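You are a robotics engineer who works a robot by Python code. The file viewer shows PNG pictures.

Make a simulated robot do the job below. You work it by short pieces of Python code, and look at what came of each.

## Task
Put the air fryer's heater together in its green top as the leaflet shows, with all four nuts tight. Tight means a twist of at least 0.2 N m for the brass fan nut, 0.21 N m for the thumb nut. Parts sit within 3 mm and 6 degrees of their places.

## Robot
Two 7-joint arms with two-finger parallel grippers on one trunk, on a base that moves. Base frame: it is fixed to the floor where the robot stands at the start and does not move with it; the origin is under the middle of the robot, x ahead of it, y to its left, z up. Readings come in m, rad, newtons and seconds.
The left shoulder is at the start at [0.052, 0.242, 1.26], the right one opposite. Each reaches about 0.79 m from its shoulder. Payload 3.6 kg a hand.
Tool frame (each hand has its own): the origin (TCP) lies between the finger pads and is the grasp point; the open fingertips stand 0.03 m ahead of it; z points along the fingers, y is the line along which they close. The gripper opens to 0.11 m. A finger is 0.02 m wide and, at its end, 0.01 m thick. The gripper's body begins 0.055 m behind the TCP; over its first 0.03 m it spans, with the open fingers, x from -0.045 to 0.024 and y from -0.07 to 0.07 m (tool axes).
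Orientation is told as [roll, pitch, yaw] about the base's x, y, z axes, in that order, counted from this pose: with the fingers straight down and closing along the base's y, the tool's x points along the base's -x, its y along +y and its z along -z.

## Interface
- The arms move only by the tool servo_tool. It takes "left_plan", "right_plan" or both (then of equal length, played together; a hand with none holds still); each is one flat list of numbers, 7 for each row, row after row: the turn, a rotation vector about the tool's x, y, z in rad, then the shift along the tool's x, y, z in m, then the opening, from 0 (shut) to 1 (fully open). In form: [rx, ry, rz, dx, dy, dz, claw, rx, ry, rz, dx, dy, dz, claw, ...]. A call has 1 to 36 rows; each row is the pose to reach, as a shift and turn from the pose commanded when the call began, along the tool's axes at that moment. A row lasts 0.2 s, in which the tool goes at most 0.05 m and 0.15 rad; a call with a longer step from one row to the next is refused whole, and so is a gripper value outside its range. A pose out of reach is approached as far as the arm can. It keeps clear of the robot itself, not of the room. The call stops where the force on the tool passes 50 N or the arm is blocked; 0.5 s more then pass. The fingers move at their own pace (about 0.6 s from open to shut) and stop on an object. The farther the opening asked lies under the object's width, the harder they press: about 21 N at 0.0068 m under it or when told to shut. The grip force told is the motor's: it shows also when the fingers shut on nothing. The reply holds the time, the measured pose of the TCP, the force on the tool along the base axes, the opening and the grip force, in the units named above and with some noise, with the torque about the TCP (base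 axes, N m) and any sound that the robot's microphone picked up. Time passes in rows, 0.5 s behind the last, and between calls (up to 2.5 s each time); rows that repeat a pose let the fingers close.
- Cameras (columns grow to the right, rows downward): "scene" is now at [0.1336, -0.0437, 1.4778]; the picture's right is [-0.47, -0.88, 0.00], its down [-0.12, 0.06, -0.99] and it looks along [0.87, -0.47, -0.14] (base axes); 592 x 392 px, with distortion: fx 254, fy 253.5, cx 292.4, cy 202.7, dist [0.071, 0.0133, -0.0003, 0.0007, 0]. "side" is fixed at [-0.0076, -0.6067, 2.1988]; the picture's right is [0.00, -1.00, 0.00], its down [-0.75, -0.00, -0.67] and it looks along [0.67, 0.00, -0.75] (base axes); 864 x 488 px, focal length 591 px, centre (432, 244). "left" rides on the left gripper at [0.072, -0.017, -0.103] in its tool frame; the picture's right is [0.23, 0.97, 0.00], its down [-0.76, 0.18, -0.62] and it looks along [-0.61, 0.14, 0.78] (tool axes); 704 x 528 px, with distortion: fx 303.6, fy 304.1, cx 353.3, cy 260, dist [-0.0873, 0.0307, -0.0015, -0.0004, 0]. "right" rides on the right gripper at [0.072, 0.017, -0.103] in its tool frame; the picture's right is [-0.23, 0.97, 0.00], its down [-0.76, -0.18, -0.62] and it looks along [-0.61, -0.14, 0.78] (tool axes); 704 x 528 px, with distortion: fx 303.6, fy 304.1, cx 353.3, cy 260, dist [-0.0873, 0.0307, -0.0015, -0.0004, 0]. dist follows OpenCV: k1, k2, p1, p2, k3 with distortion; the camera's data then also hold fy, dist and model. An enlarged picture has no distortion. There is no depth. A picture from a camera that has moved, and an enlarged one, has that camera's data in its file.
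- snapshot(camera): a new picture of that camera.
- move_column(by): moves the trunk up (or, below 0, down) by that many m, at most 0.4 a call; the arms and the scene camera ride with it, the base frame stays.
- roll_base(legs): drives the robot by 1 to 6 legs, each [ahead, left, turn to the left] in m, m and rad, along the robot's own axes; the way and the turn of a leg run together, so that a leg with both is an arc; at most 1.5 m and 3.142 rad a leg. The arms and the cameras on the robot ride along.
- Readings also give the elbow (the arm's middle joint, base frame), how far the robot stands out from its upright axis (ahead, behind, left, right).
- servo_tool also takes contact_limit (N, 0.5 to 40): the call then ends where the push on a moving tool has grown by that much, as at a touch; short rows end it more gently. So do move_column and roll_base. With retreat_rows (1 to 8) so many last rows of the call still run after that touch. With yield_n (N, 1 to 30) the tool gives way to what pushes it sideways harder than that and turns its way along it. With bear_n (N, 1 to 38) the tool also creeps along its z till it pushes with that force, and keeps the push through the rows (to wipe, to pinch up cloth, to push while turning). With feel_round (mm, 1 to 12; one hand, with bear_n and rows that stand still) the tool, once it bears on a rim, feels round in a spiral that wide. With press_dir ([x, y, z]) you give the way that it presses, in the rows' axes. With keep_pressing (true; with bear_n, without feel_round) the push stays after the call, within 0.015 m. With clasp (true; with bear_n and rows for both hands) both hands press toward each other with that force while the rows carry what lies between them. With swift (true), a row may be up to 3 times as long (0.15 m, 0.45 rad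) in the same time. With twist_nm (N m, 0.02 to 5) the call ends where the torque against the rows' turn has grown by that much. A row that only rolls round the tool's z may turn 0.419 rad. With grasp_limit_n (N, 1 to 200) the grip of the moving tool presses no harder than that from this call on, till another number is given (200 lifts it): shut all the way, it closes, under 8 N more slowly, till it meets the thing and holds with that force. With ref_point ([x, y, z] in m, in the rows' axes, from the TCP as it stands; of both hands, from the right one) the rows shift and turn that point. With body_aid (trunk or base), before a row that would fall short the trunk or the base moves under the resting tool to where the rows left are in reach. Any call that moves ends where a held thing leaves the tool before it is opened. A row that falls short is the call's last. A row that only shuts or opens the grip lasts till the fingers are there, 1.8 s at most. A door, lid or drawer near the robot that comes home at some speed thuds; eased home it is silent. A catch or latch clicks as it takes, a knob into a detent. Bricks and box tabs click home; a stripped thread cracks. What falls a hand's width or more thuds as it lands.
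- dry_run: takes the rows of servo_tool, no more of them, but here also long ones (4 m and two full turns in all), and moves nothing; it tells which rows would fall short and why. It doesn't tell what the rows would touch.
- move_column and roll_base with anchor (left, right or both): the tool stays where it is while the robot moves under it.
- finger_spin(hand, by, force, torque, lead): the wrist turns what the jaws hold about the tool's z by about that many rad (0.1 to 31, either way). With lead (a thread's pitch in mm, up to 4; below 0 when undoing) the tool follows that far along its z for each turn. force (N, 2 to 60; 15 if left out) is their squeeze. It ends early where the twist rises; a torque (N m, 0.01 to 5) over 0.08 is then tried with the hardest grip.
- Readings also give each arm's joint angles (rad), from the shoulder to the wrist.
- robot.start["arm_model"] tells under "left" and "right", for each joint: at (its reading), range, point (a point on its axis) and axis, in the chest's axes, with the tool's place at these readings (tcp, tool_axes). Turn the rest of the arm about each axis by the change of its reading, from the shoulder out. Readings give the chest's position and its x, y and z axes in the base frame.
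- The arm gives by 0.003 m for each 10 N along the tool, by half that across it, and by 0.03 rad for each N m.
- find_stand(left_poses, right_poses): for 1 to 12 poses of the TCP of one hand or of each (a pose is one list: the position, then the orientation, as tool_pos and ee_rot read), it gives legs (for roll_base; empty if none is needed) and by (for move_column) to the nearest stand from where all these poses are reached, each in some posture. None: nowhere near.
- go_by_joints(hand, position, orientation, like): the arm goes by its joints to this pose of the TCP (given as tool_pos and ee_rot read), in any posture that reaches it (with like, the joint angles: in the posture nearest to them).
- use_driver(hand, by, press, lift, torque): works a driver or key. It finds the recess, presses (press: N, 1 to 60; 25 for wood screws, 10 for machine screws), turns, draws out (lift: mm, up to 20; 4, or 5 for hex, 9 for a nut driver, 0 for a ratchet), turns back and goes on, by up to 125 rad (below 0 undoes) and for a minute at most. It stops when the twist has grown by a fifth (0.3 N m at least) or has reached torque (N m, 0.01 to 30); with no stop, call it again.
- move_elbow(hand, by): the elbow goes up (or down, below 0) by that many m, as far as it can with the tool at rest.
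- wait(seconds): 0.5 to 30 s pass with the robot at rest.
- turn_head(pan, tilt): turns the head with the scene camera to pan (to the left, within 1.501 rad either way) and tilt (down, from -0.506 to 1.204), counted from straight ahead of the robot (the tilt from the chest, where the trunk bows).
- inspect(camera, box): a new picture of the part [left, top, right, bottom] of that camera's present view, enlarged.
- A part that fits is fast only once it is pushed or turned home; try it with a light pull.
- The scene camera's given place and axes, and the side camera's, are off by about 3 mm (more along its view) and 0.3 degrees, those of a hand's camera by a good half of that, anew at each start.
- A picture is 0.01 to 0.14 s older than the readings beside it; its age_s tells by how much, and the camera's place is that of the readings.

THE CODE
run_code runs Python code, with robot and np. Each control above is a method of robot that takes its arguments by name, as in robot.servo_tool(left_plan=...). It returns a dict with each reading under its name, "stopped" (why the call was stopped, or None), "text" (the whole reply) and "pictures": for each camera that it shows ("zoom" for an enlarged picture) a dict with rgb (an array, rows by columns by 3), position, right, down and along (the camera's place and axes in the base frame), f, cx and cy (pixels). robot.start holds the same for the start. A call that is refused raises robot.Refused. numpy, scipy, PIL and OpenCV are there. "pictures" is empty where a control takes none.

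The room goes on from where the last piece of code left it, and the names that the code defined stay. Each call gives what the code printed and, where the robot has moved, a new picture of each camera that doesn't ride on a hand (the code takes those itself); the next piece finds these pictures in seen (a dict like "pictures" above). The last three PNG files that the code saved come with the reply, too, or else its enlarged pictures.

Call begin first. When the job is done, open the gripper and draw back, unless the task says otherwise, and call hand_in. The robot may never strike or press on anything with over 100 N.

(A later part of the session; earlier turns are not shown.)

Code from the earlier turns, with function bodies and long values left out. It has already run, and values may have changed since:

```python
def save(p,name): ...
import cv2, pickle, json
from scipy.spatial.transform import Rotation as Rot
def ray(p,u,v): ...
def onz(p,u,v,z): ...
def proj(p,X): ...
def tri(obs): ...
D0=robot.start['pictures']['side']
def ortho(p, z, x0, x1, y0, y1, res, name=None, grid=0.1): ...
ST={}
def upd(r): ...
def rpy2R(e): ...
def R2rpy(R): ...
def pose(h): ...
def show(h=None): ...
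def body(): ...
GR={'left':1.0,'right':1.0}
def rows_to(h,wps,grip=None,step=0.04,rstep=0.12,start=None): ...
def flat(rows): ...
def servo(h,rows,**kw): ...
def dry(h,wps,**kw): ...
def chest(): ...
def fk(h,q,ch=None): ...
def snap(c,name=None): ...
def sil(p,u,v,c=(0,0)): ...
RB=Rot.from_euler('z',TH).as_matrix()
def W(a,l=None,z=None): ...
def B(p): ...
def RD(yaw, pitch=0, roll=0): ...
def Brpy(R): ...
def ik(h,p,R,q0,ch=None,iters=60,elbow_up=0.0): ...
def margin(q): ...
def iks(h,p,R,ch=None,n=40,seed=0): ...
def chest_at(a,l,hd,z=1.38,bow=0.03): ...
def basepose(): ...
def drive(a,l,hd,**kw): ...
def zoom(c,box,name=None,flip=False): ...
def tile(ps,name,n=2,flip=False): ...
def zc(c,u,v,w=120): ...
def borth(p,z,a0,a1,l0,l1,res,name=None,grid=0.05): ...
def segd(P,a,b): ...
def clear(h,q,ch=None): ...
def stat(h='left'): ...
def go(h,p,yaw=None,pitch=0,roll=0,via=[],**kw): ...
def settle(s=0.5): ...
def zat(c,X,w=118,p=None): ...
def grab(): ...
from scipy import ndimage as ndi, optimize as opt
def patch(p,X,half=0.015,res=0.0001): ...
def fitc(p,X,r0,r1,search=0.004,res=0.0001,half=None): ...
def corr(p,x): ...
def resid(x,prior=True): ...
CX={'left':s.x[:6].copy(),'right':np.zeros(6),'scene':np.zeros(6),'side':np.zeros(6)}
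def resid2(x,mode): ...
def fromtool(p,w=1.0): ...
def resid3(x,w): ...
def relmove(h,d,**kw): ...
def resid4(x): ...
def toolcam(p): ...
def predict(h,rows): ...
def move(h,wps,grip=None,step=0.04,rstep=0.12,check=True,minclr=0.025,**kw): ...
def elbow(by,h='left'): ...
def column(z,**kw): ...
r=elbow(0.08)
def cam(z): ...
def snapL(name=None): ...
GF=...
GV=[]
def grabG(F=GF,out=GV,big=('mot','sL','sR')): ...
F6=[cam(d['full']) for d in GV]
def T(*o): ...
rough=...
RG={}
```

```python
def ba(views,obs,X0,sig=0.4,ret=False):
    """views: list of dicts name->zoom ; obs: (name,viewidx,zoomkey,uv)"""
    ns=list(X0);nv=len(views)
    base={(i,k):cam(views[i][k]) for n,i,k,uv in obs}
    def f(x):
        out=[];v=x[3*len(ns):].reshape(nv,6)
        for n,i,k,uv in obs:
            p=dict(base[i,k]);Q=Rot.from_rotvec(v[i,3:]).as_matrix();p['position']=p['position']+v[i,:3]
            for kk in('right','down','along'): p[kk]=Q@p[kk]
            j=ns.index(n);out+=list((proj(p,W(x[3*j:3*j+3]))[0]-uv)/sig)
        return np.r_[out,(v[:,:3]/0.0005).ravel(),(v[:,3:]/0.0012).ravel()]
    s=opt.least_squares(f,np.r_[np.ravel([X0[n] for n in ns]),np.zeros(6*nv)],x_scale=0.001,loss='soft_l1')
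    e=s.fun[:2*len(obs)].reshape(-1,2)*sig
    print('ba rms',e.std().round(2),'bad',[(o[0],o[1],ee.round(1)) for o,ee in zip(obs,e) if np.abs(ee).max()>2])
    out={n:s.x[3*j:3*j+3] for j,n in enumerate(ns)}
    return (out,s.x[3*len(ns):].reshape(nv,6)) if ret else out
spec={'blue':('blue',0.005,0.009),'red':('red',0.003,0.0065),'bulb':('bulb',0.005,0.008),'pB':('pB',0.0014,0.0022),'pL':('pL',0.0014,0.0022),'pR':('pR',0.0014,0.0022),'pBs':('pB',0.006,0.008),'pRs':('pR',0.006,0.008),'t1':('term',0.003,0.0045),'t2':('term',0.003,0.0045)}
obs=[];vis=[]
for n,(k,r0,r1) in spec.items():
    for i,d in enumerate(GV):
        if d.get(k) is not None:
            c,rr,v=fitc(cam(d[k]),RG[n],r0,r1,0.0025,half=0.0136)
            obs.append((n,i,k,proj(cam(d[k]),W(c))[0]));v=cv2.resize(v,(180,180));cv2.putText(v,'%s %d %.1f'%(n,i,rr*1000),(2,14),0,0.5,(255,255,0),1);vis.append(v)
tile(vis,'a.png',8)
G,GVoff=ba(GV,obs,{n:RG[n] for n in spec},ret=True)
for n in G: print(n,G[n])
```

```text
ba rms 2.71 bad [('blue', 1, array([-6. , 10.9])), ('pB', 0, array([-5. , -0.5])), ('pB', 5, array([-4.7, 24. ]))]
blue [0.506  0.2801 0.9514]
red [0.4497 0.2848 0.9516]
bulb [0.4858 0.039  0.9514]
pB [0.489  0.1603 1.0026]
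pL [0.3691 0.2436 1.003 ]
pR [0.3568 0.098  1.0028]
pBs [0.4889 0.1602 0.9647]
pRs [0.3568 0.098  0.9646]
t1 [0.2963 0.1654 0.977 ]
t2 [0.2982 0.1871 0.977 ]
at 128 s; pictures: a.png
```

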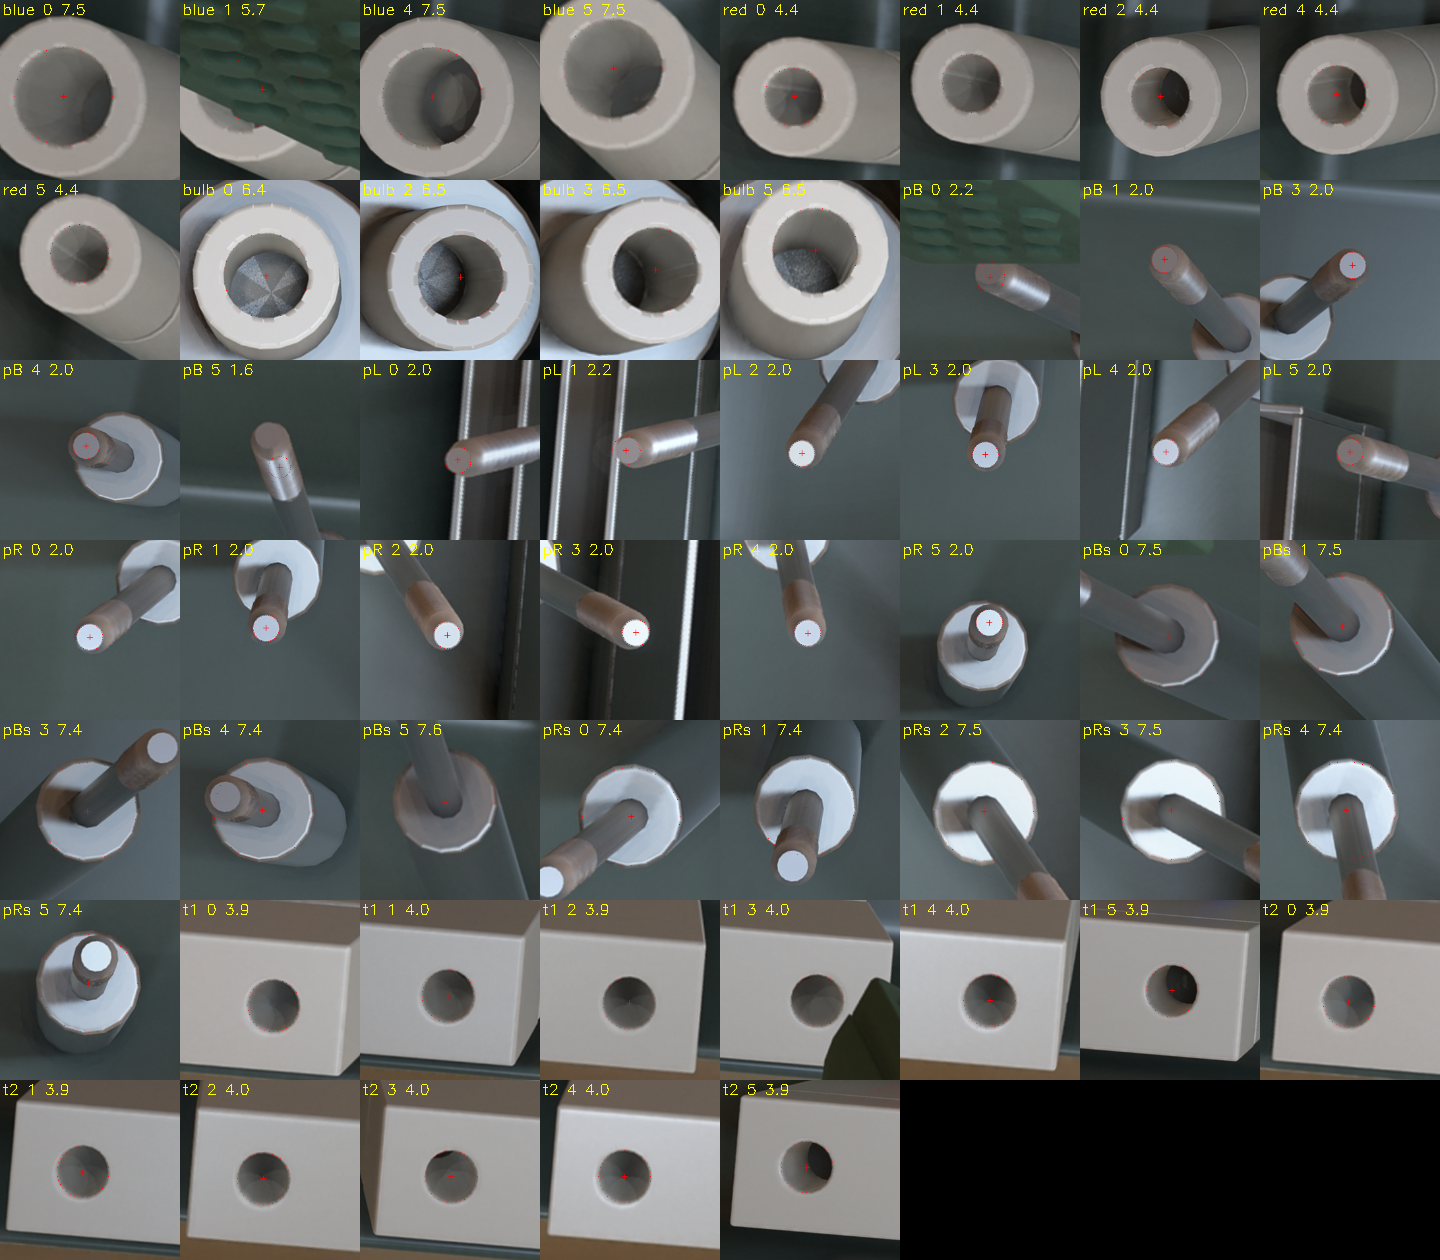

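```python
def adj(p,v):
    p=cam(p);Q=Rot.from_rotvec(v[3:]).as_matrix();p['position']=p['position']+v[:3]
    for kk in('right','down','along'): p[kk]=Q@p[kk]
    return p
GC=(G['pB']+G['pL']+G['pR'])/3;GC[2]=0;d=G['pL']-G['pR'];GA=np.arctan2(-d[0],d[1]);print(GC,GA)
def Rz(a): return Rot.from_euler('z',a).as_matrix()
def g2b(x,y=None,z=None):
    v=np.array(x,float) if y is None else np.array([x,y,z],float)
    return GC+v@Rz(GA).T
def b2g(X): return (np.array(X)-GC)@Rz(GA)
GG={n:b2g(G[n]) for n in G};print(GG)
def rpatch(p,X,ang,hx,hy,res=0.0002,grid=0.005,label=None):
    """patch about bench point X, axes turned by ang; up=+x, left=+y"""
    nx=int(round(hx/res));ny=int(round(hy/res))
    A,L=np.meshgrid((nx-np.arange(2*nx+1))*res,(ny-np.arange(2*ny+1))*res,indexing='ij')
    P=np.array(X)+np.stack([A.ravel(),L.ravel(),0*A.ravel()],1)@Rz(ang).T
    uv=proj(p,W(P)).reshape(2*nx+1,2*ny+1,2).astype(np.float32)
    im=cv2.remap(p['rgb'],uv[...,0],uv[...,1],cv2.INTER_LINEAR)
    if grid:
        for x in np.arange(-int(hx/grid),int(hx/grid)+1):
            for y in np.arange(-int(hy/grid),int(hy/grid)+1):
                cv2.drawMarker(im,(int(round(ny-y*grid/res)),int(round(nx-x*grid/res))),(255,0,0) if x*y==0 else (255,255,0),cv2.MARKER_CROSS,5 if x*y==0 else 2)
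    if label: cv2.putText(im,label,(2,14),0,0.5,(255,255,0),1)
    return im
tile([rpatch(adj(GV[i]['mot'],GVoff[i]),g2b(0,0,0.917),GA,0.036,0.036,label=str(i)) for i in range(6)],'a.png',3)
tile([rpatch(adj(GV[i]['sR'],GVoff[i]),g2b(-0.06,-0.125,0.934),GA,0.05,0.018,label='R%d'%i) for i in [0,2,3,4]]+[rpatch(adj(GV[i]['sL'],GVoff[i]),g2b(-0.06,0.125,0.934),GA,0.05,0.018,label='L%d'%i) for i in [0,1,4,5]],'b.png',8)
```

```text
[0.405  0.1673 0.    ] -0.08416672459620489
{'blue': array([0.0912, 0.121 , 0.9514]), 'red': array([0.0347, 0.1209, 0.9516]), 'bulb': array([ 0.0913, -0.121 ,  0.9514]), 'pB': array([0.0843, 0.0001, 1.0026]), 'pL': array([-0.0422,  0.073 ,  1.003 ]), 'pR': array([-0.0422, -0.0731,  1.0028]), 'pBs': array([0.0842, 0.    , 0.9647]), 'pRs': array([-0.0422, -0.0731,  0.9646]), 't1': array([-0.1081, -0.011 ,  0.977 ]), 't2': array([-0.1081,  0.0108,  0.977 ])}
at 128 s; pictures: a.png, b.png
```

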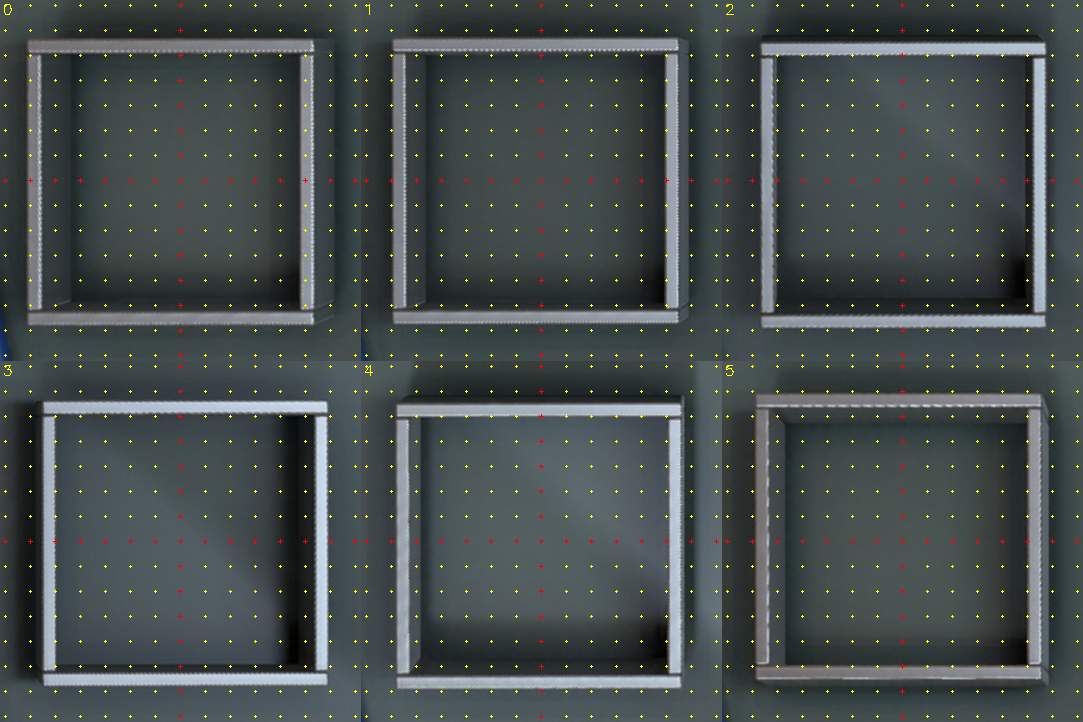

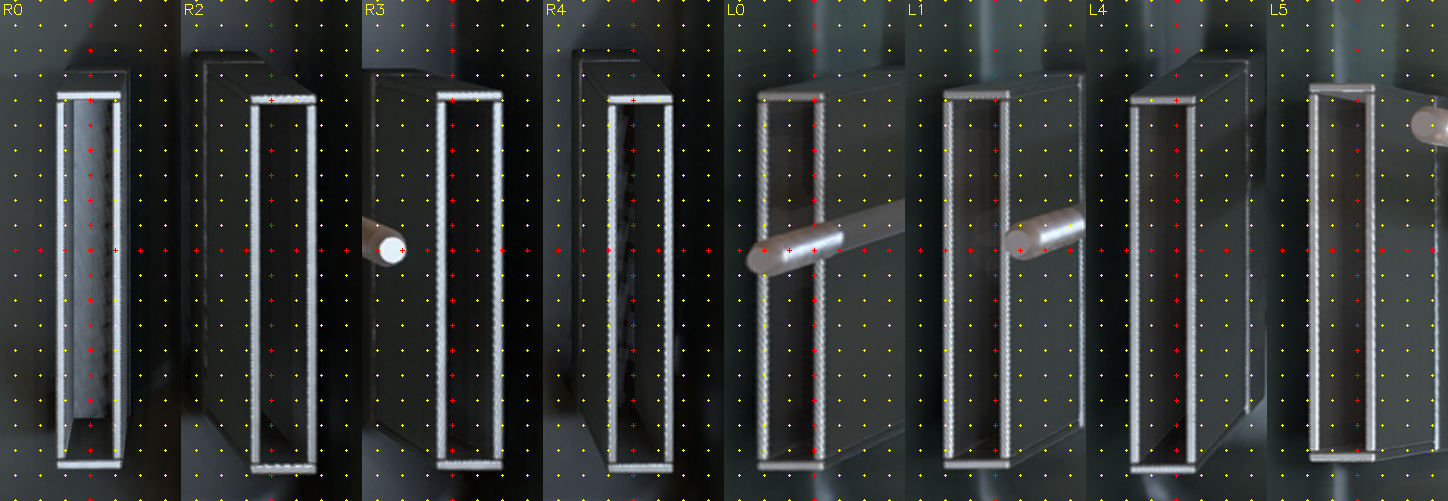

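```python
a=[rpatch(adj(GV[i]['mot'],GVoff[i]),g2b(0,0,0.9213),GA,0.032,0.032,label=str(i)) for i in [0,2,3,5]]
tile(a,'a.png',4)
tile([rpatch(adj(GV[i]['sR'],GVoff[i]),g2b(-0.066,-0.125,0.9415),GA,0.045,0.016,label='R%d'%i) for i in [0,2,3,4]]+[rpatch(adj(GV[i]['sL'],GVoff[i]),g2b(-0.066,0.125,0.9415),GA,0.045,0.016,label='L%d'%i) for i in [0,1,4,5]],'b.png',8)
for n,o in {'rimFR':[(0,515,95),(2,478,778),(4,519,1243)],'rimFL':[(0,395,309),(1,1105,284),(4,287,1326)]}.items(): 
    X,e=T(*o);print(n,b2g(X),e)
for n,uv in {'bulb':(405,266),'blue':(421,277),'red':(436,288),'motor':(460,288),'n1':(419,255),'n2':(434,265),'n3':(449,274)}.items(): print(n,B(onz(D0,*uv,0.945)))
for yaw in [0,1.57,3.14,4.2]:
  for X in [(0.09,-0.20,0.95),(0.09,-0.30,0.95),(0.10,-0.38,0.94),(0.155,-0.20,0.95)]:
    t=robot.dry_run(left_plan=flat(rows_to('left',[(W(0.35,-0.25,1.15),RD(yaw/2)),(W(X[0],X[1],1.05),RD(yaw)),(W(X),None)],step=0.2,rstep=0.5)))['text']
    print(yaw,X,t[:200])
```

```text
rimFR [-0.1037 -0.1435  0.9836] 0.010243463122728115
rimFL [-0.1351  0.1604  0.9317] 0.005002655581587103
bulb [ 0.0891 -0.2181  0.945 ]
blue [ 0.0919 -0.2771  0.945 ]
red [ 0.0929 -0.3323  0.945 ]
motor [ 0.1372 -0.3786  0.945 ]
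n1 [ 0.1442 -0.2179  0.945 ]
n2 [ 0.1469 -0.2733  0.945 ]
n3 [ 0.1521 -0.3248  0.945 ]
0 (0.09, -0.2, 0.95) every row is in reach
0 (0.09, -0.3, 0.95) every row is in reach
0 (0.1, -0.38, 0.94) every row is in reach
0 (0.155, -0.2, 0.95) every row is in reach
1.57 (0.09, -0.2, 0.95) every row is in reach
1.57 (0.09, -0.3, 0.95) every row is in reach
1.57 (0.1, -0.38, 0.94) every row is in reach
1.57 (0.155, -0.2, 0.95) every row is in reach
3.14 (0.09, -0.2, 0.95) every row is in reach
3.14 (0.09, -0.3, 0.95) every row is in reach
3.14 (0.1, -0.38, 0.94) every row is in reach
3.14 (0.155, -0.2, 0.95) every row is in reach
4.2 (0.09, -0.2, 0.95) left hand would fall short: row 8 (row 8: joint 3, 7 at its end (1 is at the shoulder); short by 0.001 m and 0.175 rad; another posture of the arm reaches the last pose; with body_aid the robot looks 
4.2 (0.09, -0.3, 0.95) left hand would fall short: row 8 (row 8: joint 3, 7 at its end (1 is at the shoulder); short by 0.002 m and 0.157 rad; another posture of the arm reaches the last pose; with body_aid the robot looks 
4.2 (0.1, -0.38, 0.94) left hand would fall short: row 8, 9 (row 8: joint 3, 7 at its end (1 is at the shoulder); short by 0.004 m and 0.401 rad; another posture of the arm reaches the last pose; with body_aid the robot loo
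4.2 (0.155, -0.2, 0.95) left hand would fall short: row 8, 9 (row 8: joint 3, 7 at its end (1 is at the shoulder); short by 0.002 m and 0.454 rad; another posture of the arm reaches the last pose; with body_aid the robot loo
at 128 s; pictures: scene, side, a.png, b.png
```

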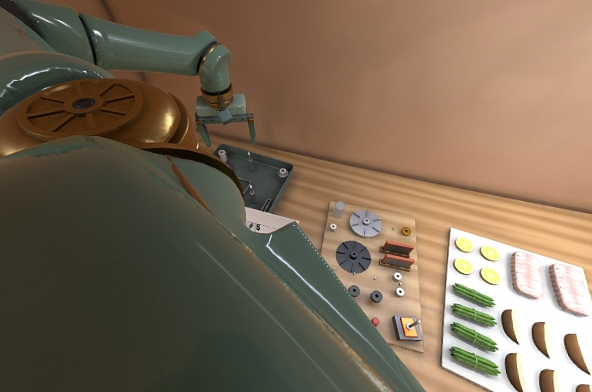

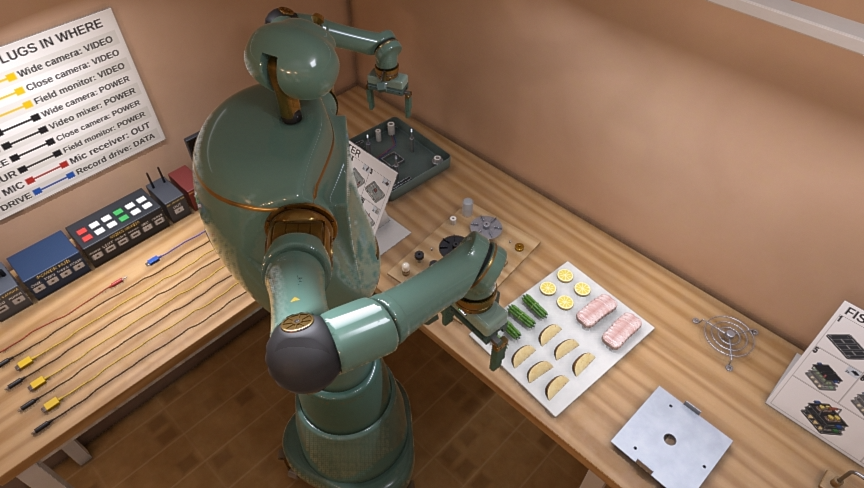

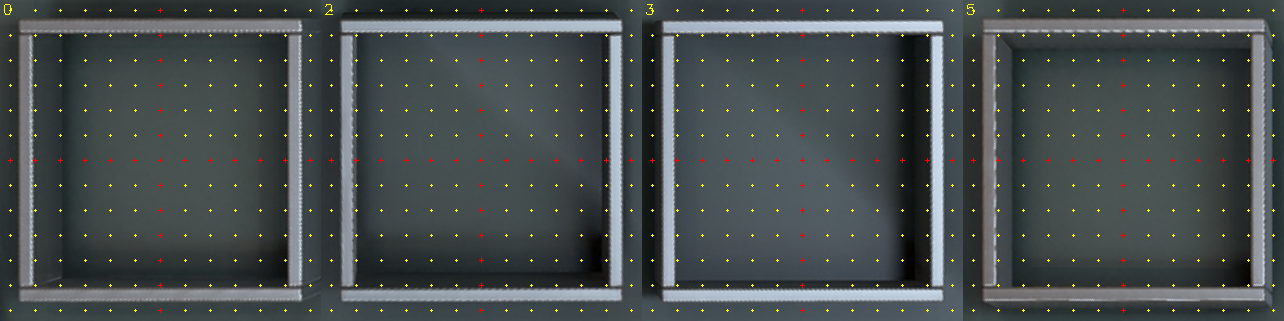

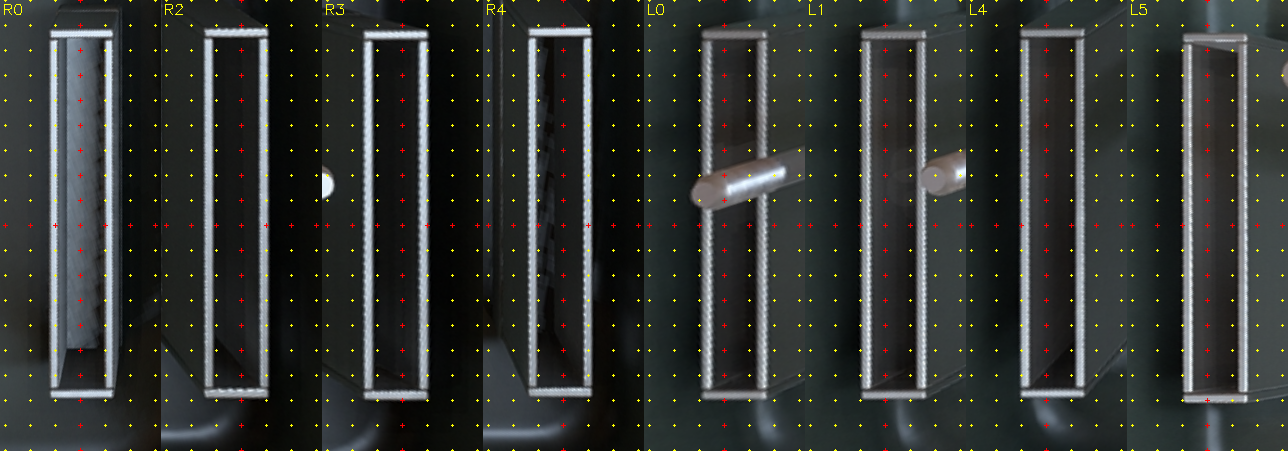

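```python
GG['mot']=np.array([0,0,0.9213]);GG['sL']=np.array([-0.0637,0.1252,0.9395]);GG['sR']=np.array([-0.0637,-0.1252,0.9395])
go('left',(0.38,-0.12,1.17),1.2);stat()
r=drive(-0.23,-0.34,-0.7);stat()
PF={'bulb':(0.089,-0.218,0.95),'blue':(0.092,-0.277,0.945),'red':(0.093,-0.332,0.945),'n1':(0.144,-0.218,0.945),'n2':(0.147,-0.273,0.945),'n3':(0.152,-0.325,0.945),'mot':(0.10,-0.385,0.96)}
PV=[]
for P,yaw,pi in [((0.14,-0.30,1.12),1.57,0),((0.13,-0.30,1.10),3.0,0),((0.13,-0.31,1.12),0.3,0)]:
    try:
        if yaw==0.3: go('left',P,1.6)
        go('left',P,yaw,pi);stat();grabG(PF,PV,big=('mot',))
    except Exception as e: print(e)
tile([d['full'] for d in PV],'a.png',2)
```

```text
left B [ 0.3766 -0.1183  1.171 ] rpy [ 0.007 -0.003  1.199] F [-0.4  0.1  1.2] w 0.1099 gf 0.0 q [ 1.56  1.32 -1.87  1.92 -2.13  1.52 -1.06] clr [0.219 0.213 0.118 0.178] chz 1.4607
drive None [-0.2313 -0.3376 -0.704 ]
left B [ 0.3071 -0.2742  1.1704] rpy [ 0.005 -0.002  1.195] F [ 0.8 -0.7  0.3] w 0.1099 gf 0.1 q [ 1.56  1.32 -1.87  1.92 -2.13  1.52 -1.06] clr [0.217 0.187 0.126 0.238] chz 1.4608
left B [ 0.1422 -0.2992  1.1182] rpy [-0.001  0.002  1.57 ] F [-0.1  0.6  0.2] w 0.1099 gf 0.1 q [ 1.29  1.19 -1.89  2.37 -2.52  1.49 -0.02] clr [0.181 0.135 0.109 0.236] chz 1.4606
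['full', 'bulb', 'blue', 'red', 'n1', 'n2', 'n3', 'mot']
left B [ 0.1296 -0.3002  1.1021] rpy [ 0.001 -0.001  3.006] F [ 0.1  0.5 -0.1] w 0.1099 gf 0.0 q [ 1.05  1.17 -1.69  2.37 -2.63  1.56  1.4 ] clr [0.152 0.114 0.109 0.168] chz 1.461
['full', 'bulb', 'blue', 'red', 'n1', 'n2', 'n3', 'mot']
left B [ 0.1289 -0.3096  1.1202] rpy [-0.003 -0.002  0.304] F [-0.7 -0.1  0.3] w 0.1099 gf 0.0 q [ 1.51  1.09 -2.14  2.39 -2.48  1.39 -1.12] clr [0.203 0.153 0.121 0.223] chz 1.4606
['full', 'bulb', 'blue', 'red', 'n1', 'n2', 'n3', 'mot']
at 144 s; pictures: scene, side, a.png
```

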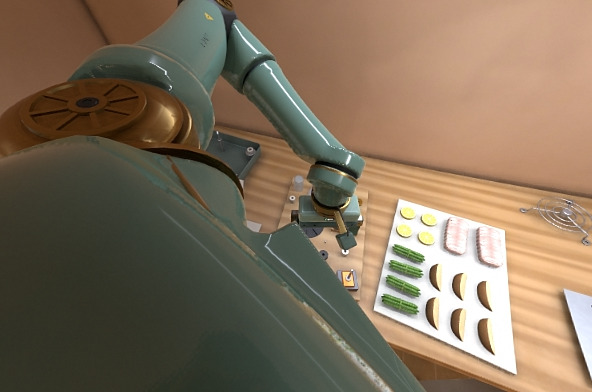

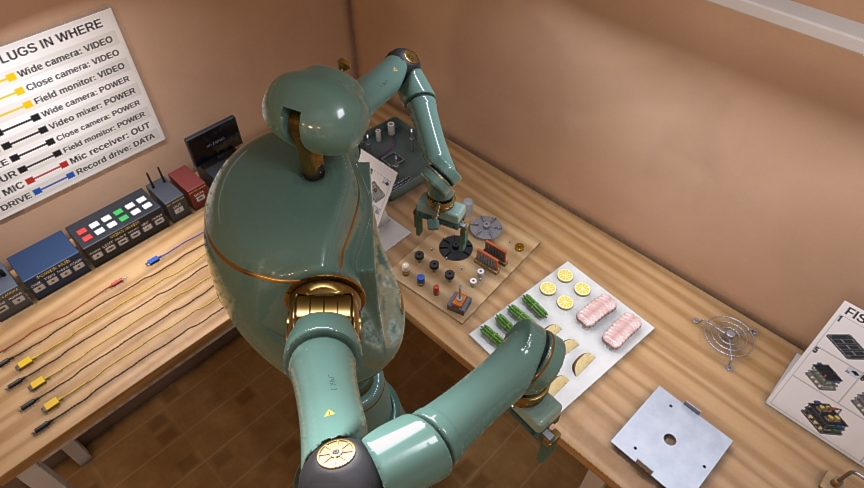

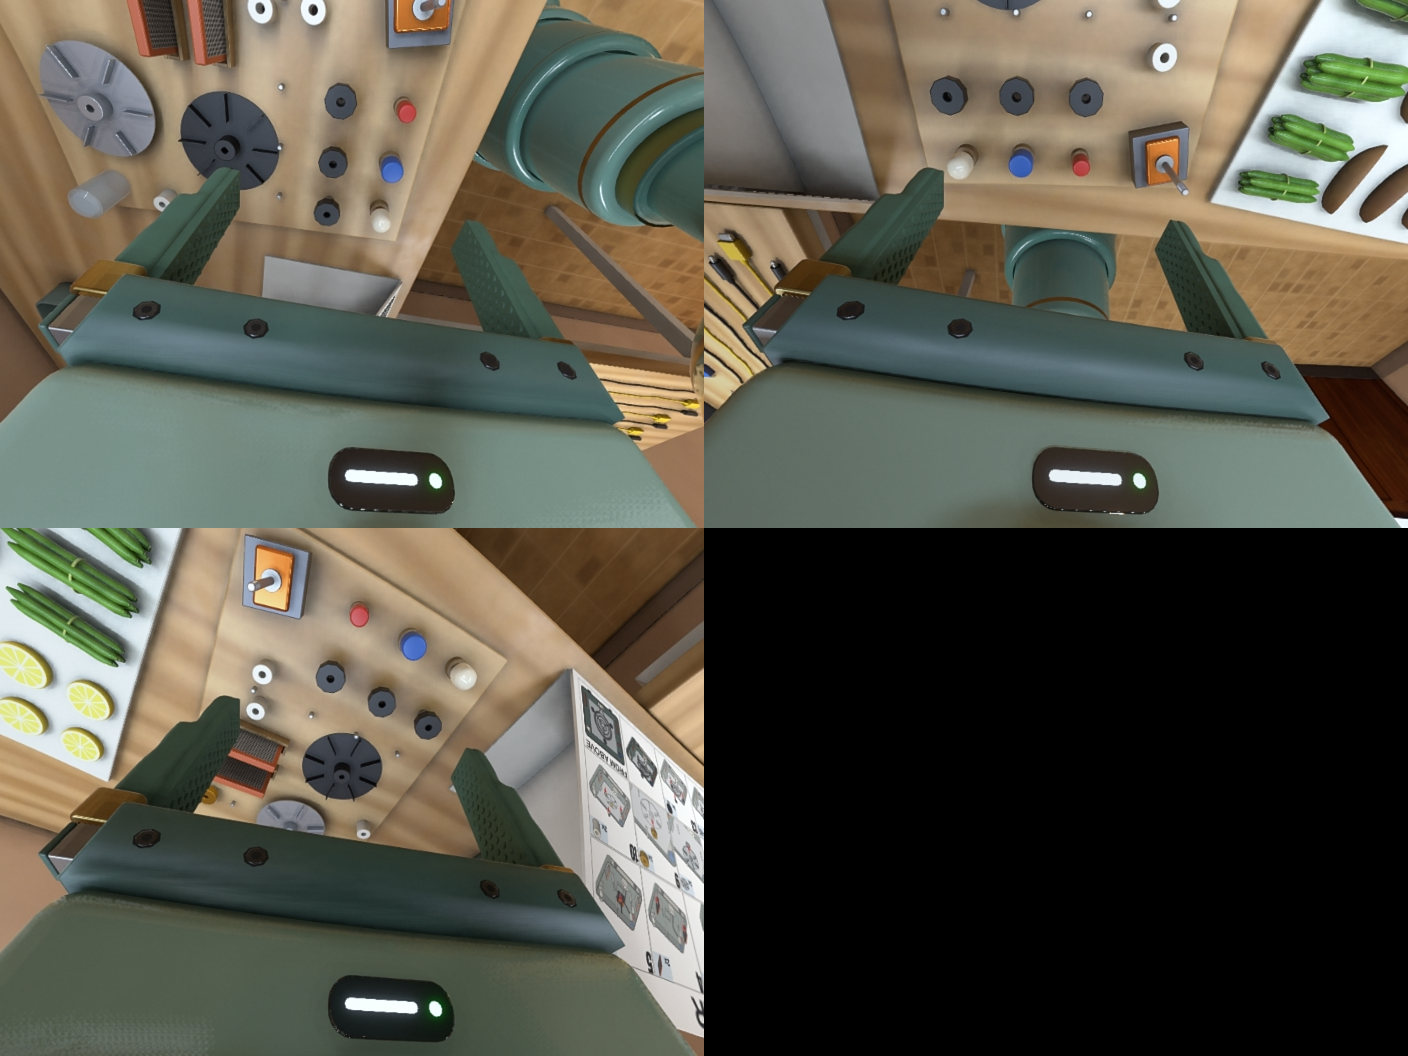

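```python
F6=[cam(d['full']) for d in PV]
rough={'blue':[(0,392,171),(1,1021,166),(2,414,647)],'red':[(0,407,112),(1,1081,167),(2,360,617)],'bulb':[(0,382,223),(1,958,169),(2,465,679)],
'n1':[(0,327,214),(1,947,97),(2,430,728)],'n2':[(0,332,165),(1,1016,97),(2,382,704)],'n3':[(0,341,102),(1,1086,98),(2,330,679)],'mtip':[(1,1186,192),(2,251,586)],'mcol':[(1,1165,164),(2,270,581)],'sp3':[(0,314,10),(1,1165,58),(2,262,674)]}
RP={}
for n,o in rough.items():
    RP[n],e=T(*o);print(n,RP[n],round(e,4))
tile([PV[0]['bulb'],PV[1]['blue'],PV[1]['red'],PV[1]['mot'],PV[2]['mot'],PV[0]['n1']],'a.png',2)
zoom('side',[392,240,482,320],'b.png')
```

```text
blue [ 0.0973 -0.2686  0.9388] 0.0007
red [ 0.1012 -0.3227  0.9395] 0.001
bulb [ 0.0932 -0.2141  0.9471] 0.0004
n1 [ 0.1508 -0.2088  0.9426] 0.0016
n2 [ 0.1552 -0.2639  0.9436] 0.001
n3 [ 0.1589 -0.3189  0.9439] 0.0006
mtip [ 0.1133 -0.3964  0.9996] 0.0006
mcol [ 0.1139 -0.396   0.9459] 0.0002
sp3 [ 0.1916 -0.3761  0.9331] 0.0007
at 144 s; pictures: a.png, b.png
```

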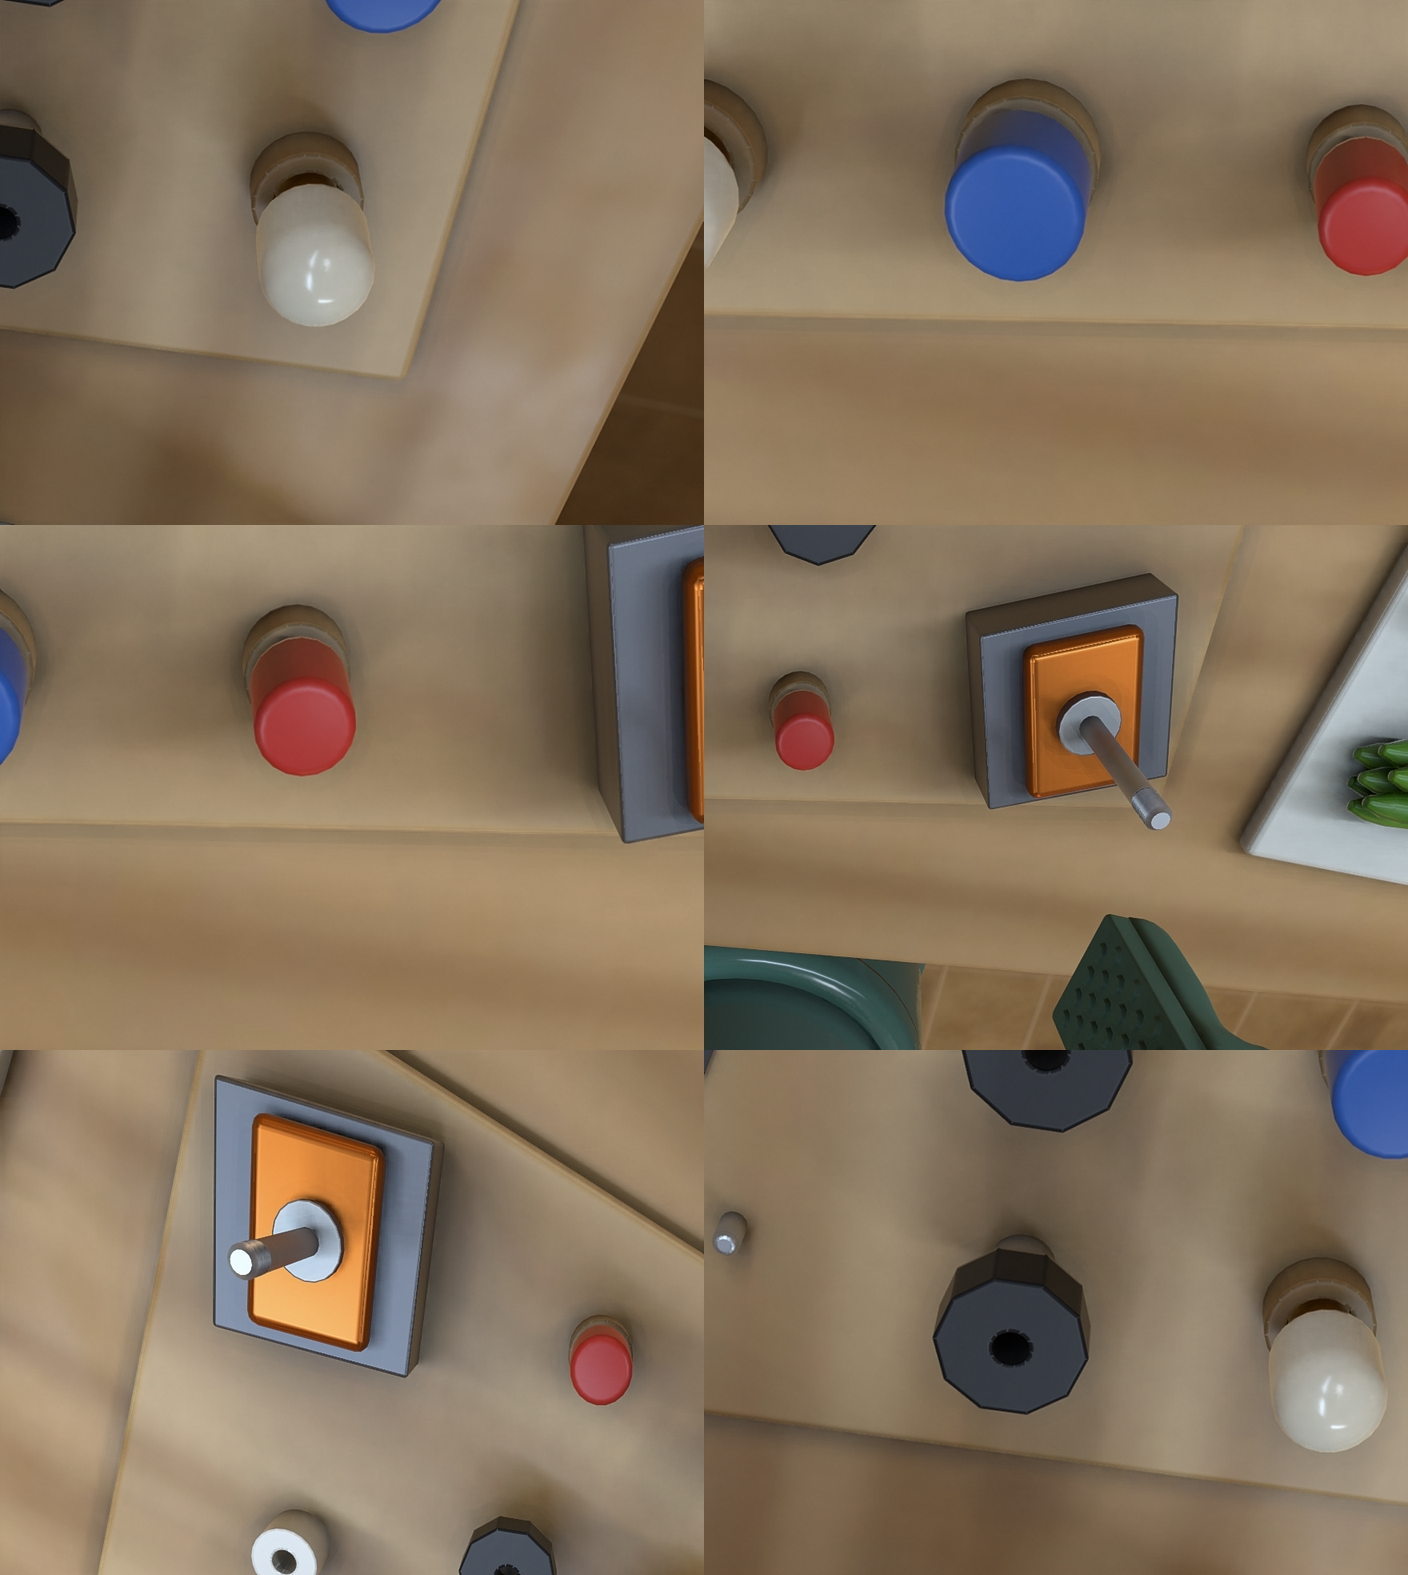

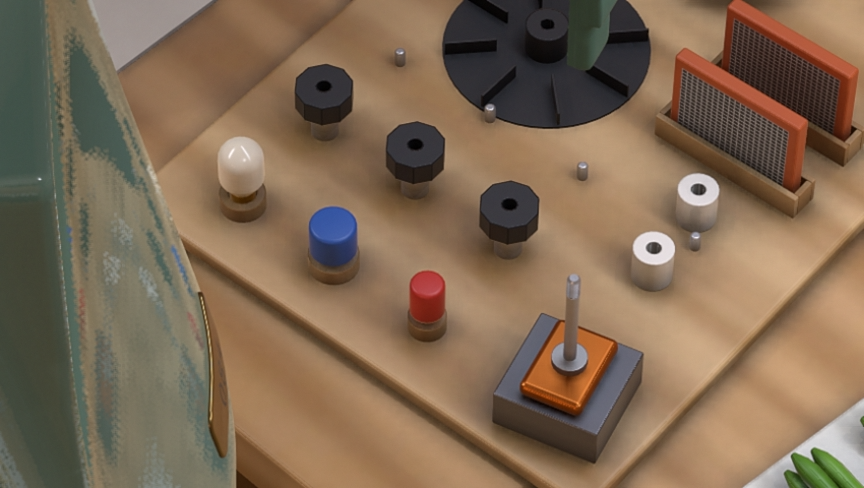

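```python
def vpatch(p,X,z0,z1,hw=0.02,res=0.0002,label=None,dirn=None):
    c=B(p['position']);d=np.array(X[:2])-c[:2] if dirn is None else np.array(dirn,float);d/=np.linalg.norm(d);rt=np.array([d[1],-d[0],0])
    nz=int(round((z1-z0)/res));ny=int(round(hw/res))
    Z,S=np.meshgrid(z1-np.arange(nz+1)*res,(np.arange(2*ny+1)-ny)*res,indexing='ij')
    P=np.array([X[0],X[1],0])+S.ravel()[:,None]*rt+Z.ravel()[:,None]*np.array([0,0,1.])
    uv=proj(p,W(P)).reshape(nz+1,2*ny+1,2).astype(np.float32)
    im=cv2.remap(p['rgb'],uv[...,0],uv[...,1],cv2.INTER_LINEAR)
    for z in np.arange(np.ceil(z0/0.005)*0.005,z1,0.005):
        r=int(round((z1-z)/res))
        for y in np.arange(-int(hw/0.005),int(hw/0.005)+1): cv2.drawMarker(im,(int(round(ny+y*0.005/res)),r),(255,0,0) if y==0 else (255,255,0),cv2.MARKER_CROSS,3)
        if round(z*1000)%10==0: cv2.putText(im,'%d'%round(z*1000),(0,r+4),0,0.4,(255,255,255),1)
    if label: cv2.putText(im,label,(40,14),0,0.5,(255,255,0),1)
    return im
spec={'blue':('blue',0.008,0.0125),'red':('red',0.006,0.009),'n1':('n1',0.003,0.0038),'n2':('n2',0.003,0.0038),'n3':('n3',0.003,0.0038),'mtip':('mot',0.0016,0.0026)}
def fitall(views,spec,X0,search=0.002,name='a.png',half=0.016):
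    obs=[];vis=[]
    for n,(k,r0,r1) in spec.items():
        for i,d in enumerate(views):
            if d.get(k) is not None:
                c,rr,v=fitc(cam(d[k]),X0[n],r0,r1,search,half=max(half,r1+search+0.001))
                obs.append((n,i,k,proj(cam(d[k]),W(c))[0]));v=cv2.resize(v,(200,200));cv2.putText(v,'%s %d %.1f'%(n,i,rr*1000),(2,14),0,0.5,(255,255,0),1);vis.append(v)
    tile(vis,name,7)
    return ba(views,obs,{n:X0[n] for n in spec},ret=True)
go('left',(0.20,-0.30,1.08),1.6);
go('left',(0.22,-0.30,1.06),3.0,0);
go('left',(0.24,-0.29,1.05),3.14,-0.5);stat();grabG(PF,PV,big=('mot',))
P1,PVoff=fitall(PV,spec,RP);print(P1)
RP.update(P1)
tile([vpatch(adj(PV[3][k],PVoff[3]),RP[n],0.895,0.965,0.022,label=n) for n,k in [('bulb','bulb'),('blue','blue'),('red','red'),('n1','n1'),('n3','n3')]],'b.png',5)
save(PV[3]['full'],'c.png')
```

```text
left B [ 0.2409 -0.2895  1.0488] rpy [-0.001 -0.504  3.134] F [-0.4 -1.   0.8] w 0.1099 gf 0.1 q [ 1.07  1.07 -1.67  1.53 -1.75  1.48  0.6 ] clr [0.143 0.109 0.104 0.215] chz 1.4594
['full', 'bulb', 'blue', 'red', 'n1', 'n2', 'n3', 'mot']
ba rms 0.42 bad []
{'blue': array([ 0.0973, -0.2684,  0.9401]), 'red': array([ 0.1012, -0.3231,  0.9421]), 'n1': array([ 0.1511, -0.2095,  0.9428]), 'n2': array([ 0.1549, -0.2643,  0.9427]), 'n3': array([ 0.159 , -0.319 ,  0.9431]), 'mtip': array([ 0.1135, -0.396 ,  0.9999])}
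at 151 s; pictures: scene, side, a.png, b.png, c.png
```

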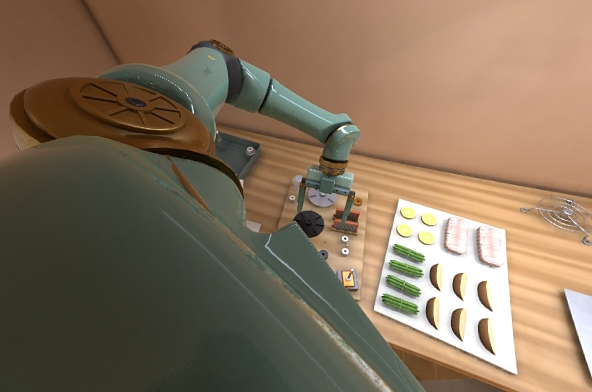

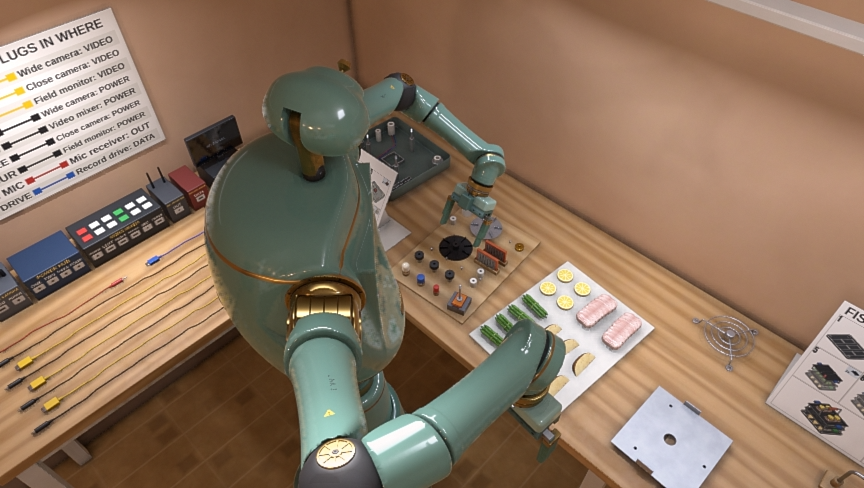

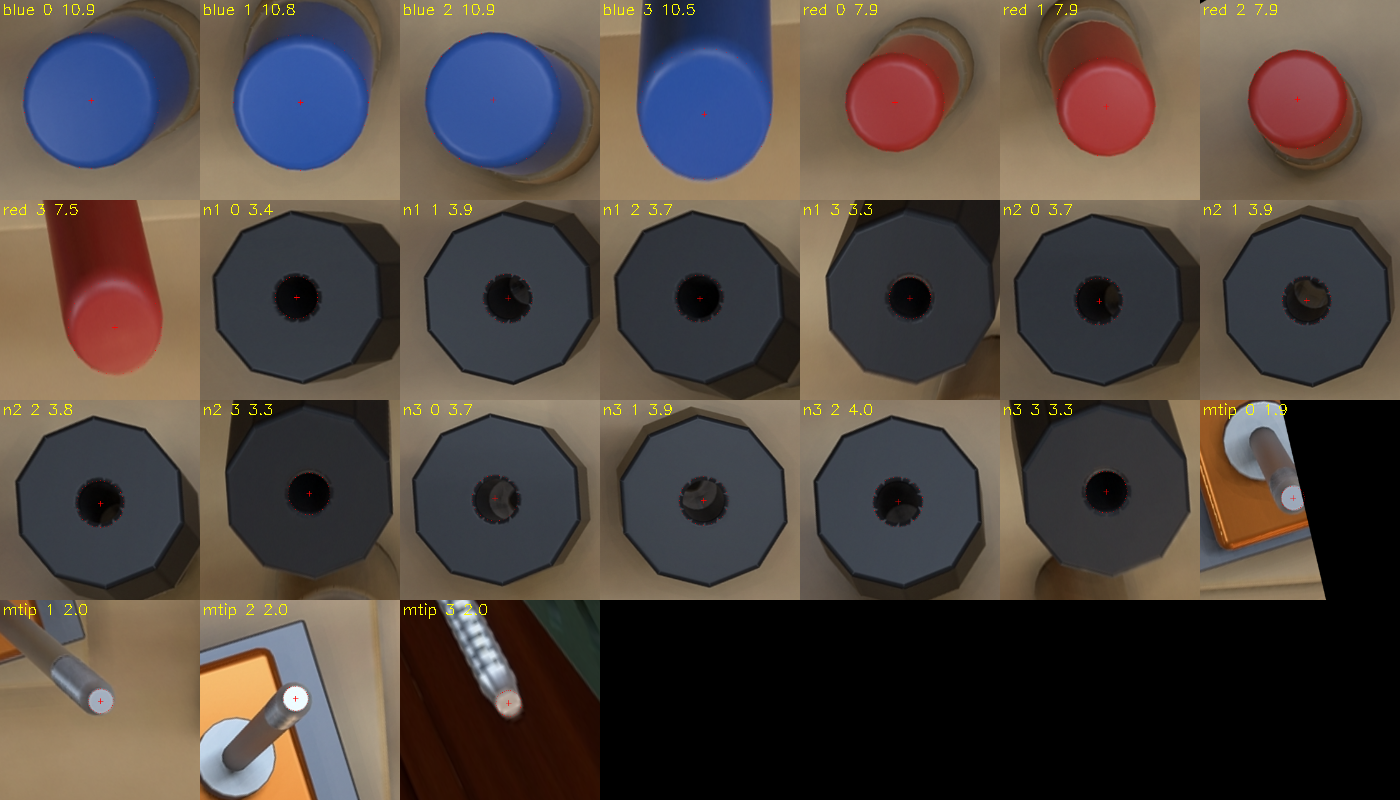

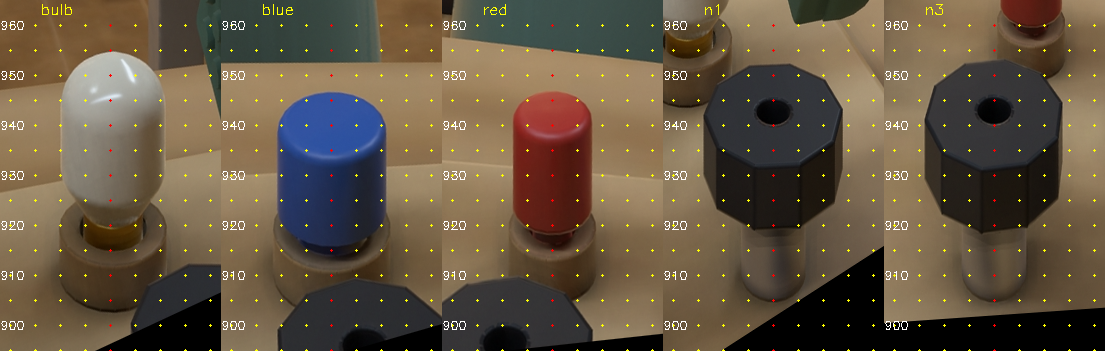

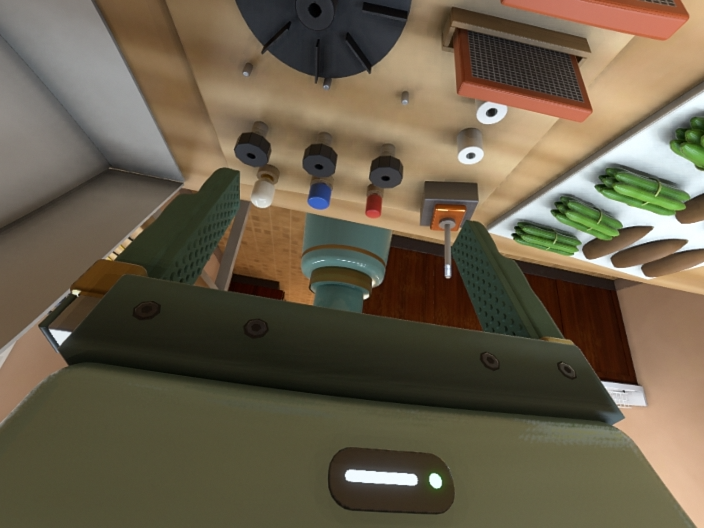

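```python
_tc=toolcam(dict(f=1,cx=0,cy=0));TCp=_tc['position'];TCR=np.stack([_tc['right'],_tc['down'],_tc['along']],1)
def tpose(z):
    """tool pose in bench frame consistent with cam(z)"""
    p=cam(z);C=np.stack([p['right'],p['down'],p['along']],1);R=C@TCR.T
    return B(p['position']-R@TCp),RB.T@R
def tnow():
    return tpose(snapL())
def rel(d=(0,0,0),rv=(0,0,0),n=None,grip=None,hold=0,step=0.03,h='left',**kw):
    """relative move, bench axes"""
    R=RB.T@pose(h)[1];d=R.T@np.array(d,float);rv=R.T@np.array(rv,float)
    n=n or max(1,int(np.ceil(max(np.linalg.norm(d)/step,np.linalg.norm(rv)/0.1))))
    g=GR[h] if grip is None else grip
    rows=[[*(rv*i/n),*(d*i/n),g] for i in range(1,n+1)]
    return servo(h,rows+[rows[-1]]*hold,**kw)
def grip(w,h='left',**kw):
    return servo(h,[[0,0,0,0,0,0,float(np.clip(w/0.11,0,1))]],**kw)
def extra(r):
    keys=tuple(k+':' for k in robot.start)
    return [l for l in r['text'].split('\n') if not l.startswith(keys)]
go('left',(0.155,-0.264,1.03),2.4,grip=0.0);
go('left',(0.155,-0.264,0.985),2.4);stat()
r=rel((0,0,-0.022),n=22,contact_limit=2.0);print(extra(r));stat();print(tnow()[0])
r=settle(1.0);print(extra(r));print(tnow()[0])
rel((0,0,0.03));stat()
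```

```text
left B [ 0.1562 -0.2638  0.9853] rpy [-0.001  0.     2.394] F [ 0.1 -0.7 -0.3] w 0.0 gf 17.1 q [ 0.91  1.12 -1.85  2.03 -2.66  1.15  0.85] clr [0.12  0.037 0.073 0.171] chz 1.4594
STOPPED: stopped in row 15 (left hand): the force on the tool changed by as much as was asked; the commanded pose now lies on the row's line, as far along as the tool got
["left joints allow a turn about the tool's z of: [4.189, -2.618]", "stopped in row 15 (left hand): the force on the tool changed by as much as was asked; the commanded pose now lies on the row's line, as far along as the tool got"]
left B [ 0.157  -0.2657  0.9716] rpy [-0.001 -0.002  2.394] F [0.4 0.2 1. ] w 0.0 gf 16.0 q [ 0.9   1.09 -1.88  1.98 -2.65  1.11  0.87] clr [0.117 0.033 0.074 0.171] chz 1.4618
[ 0.1573 -0.2657  0.972 ]
['left_mean force: [0.07, 0.41, 1.16]', 'right_mean force: [0.02, 0.17, -0.32]']
[ 0.1573 -0.2658  0.972 ]
left B [ 0.1558 -0.2644  1.0009] rpy [-0.001 -0.002  2.394] F [ 0.2  0.4 -1. ] w 0.0 gf 16.3 q [ 0.95  1.15 -1.87  2.08 -2.64  1.18  0.83] clr [0.132 0.049 0.074 0.172] chz 1.4618
at 160 s; pictures: scene, side
```

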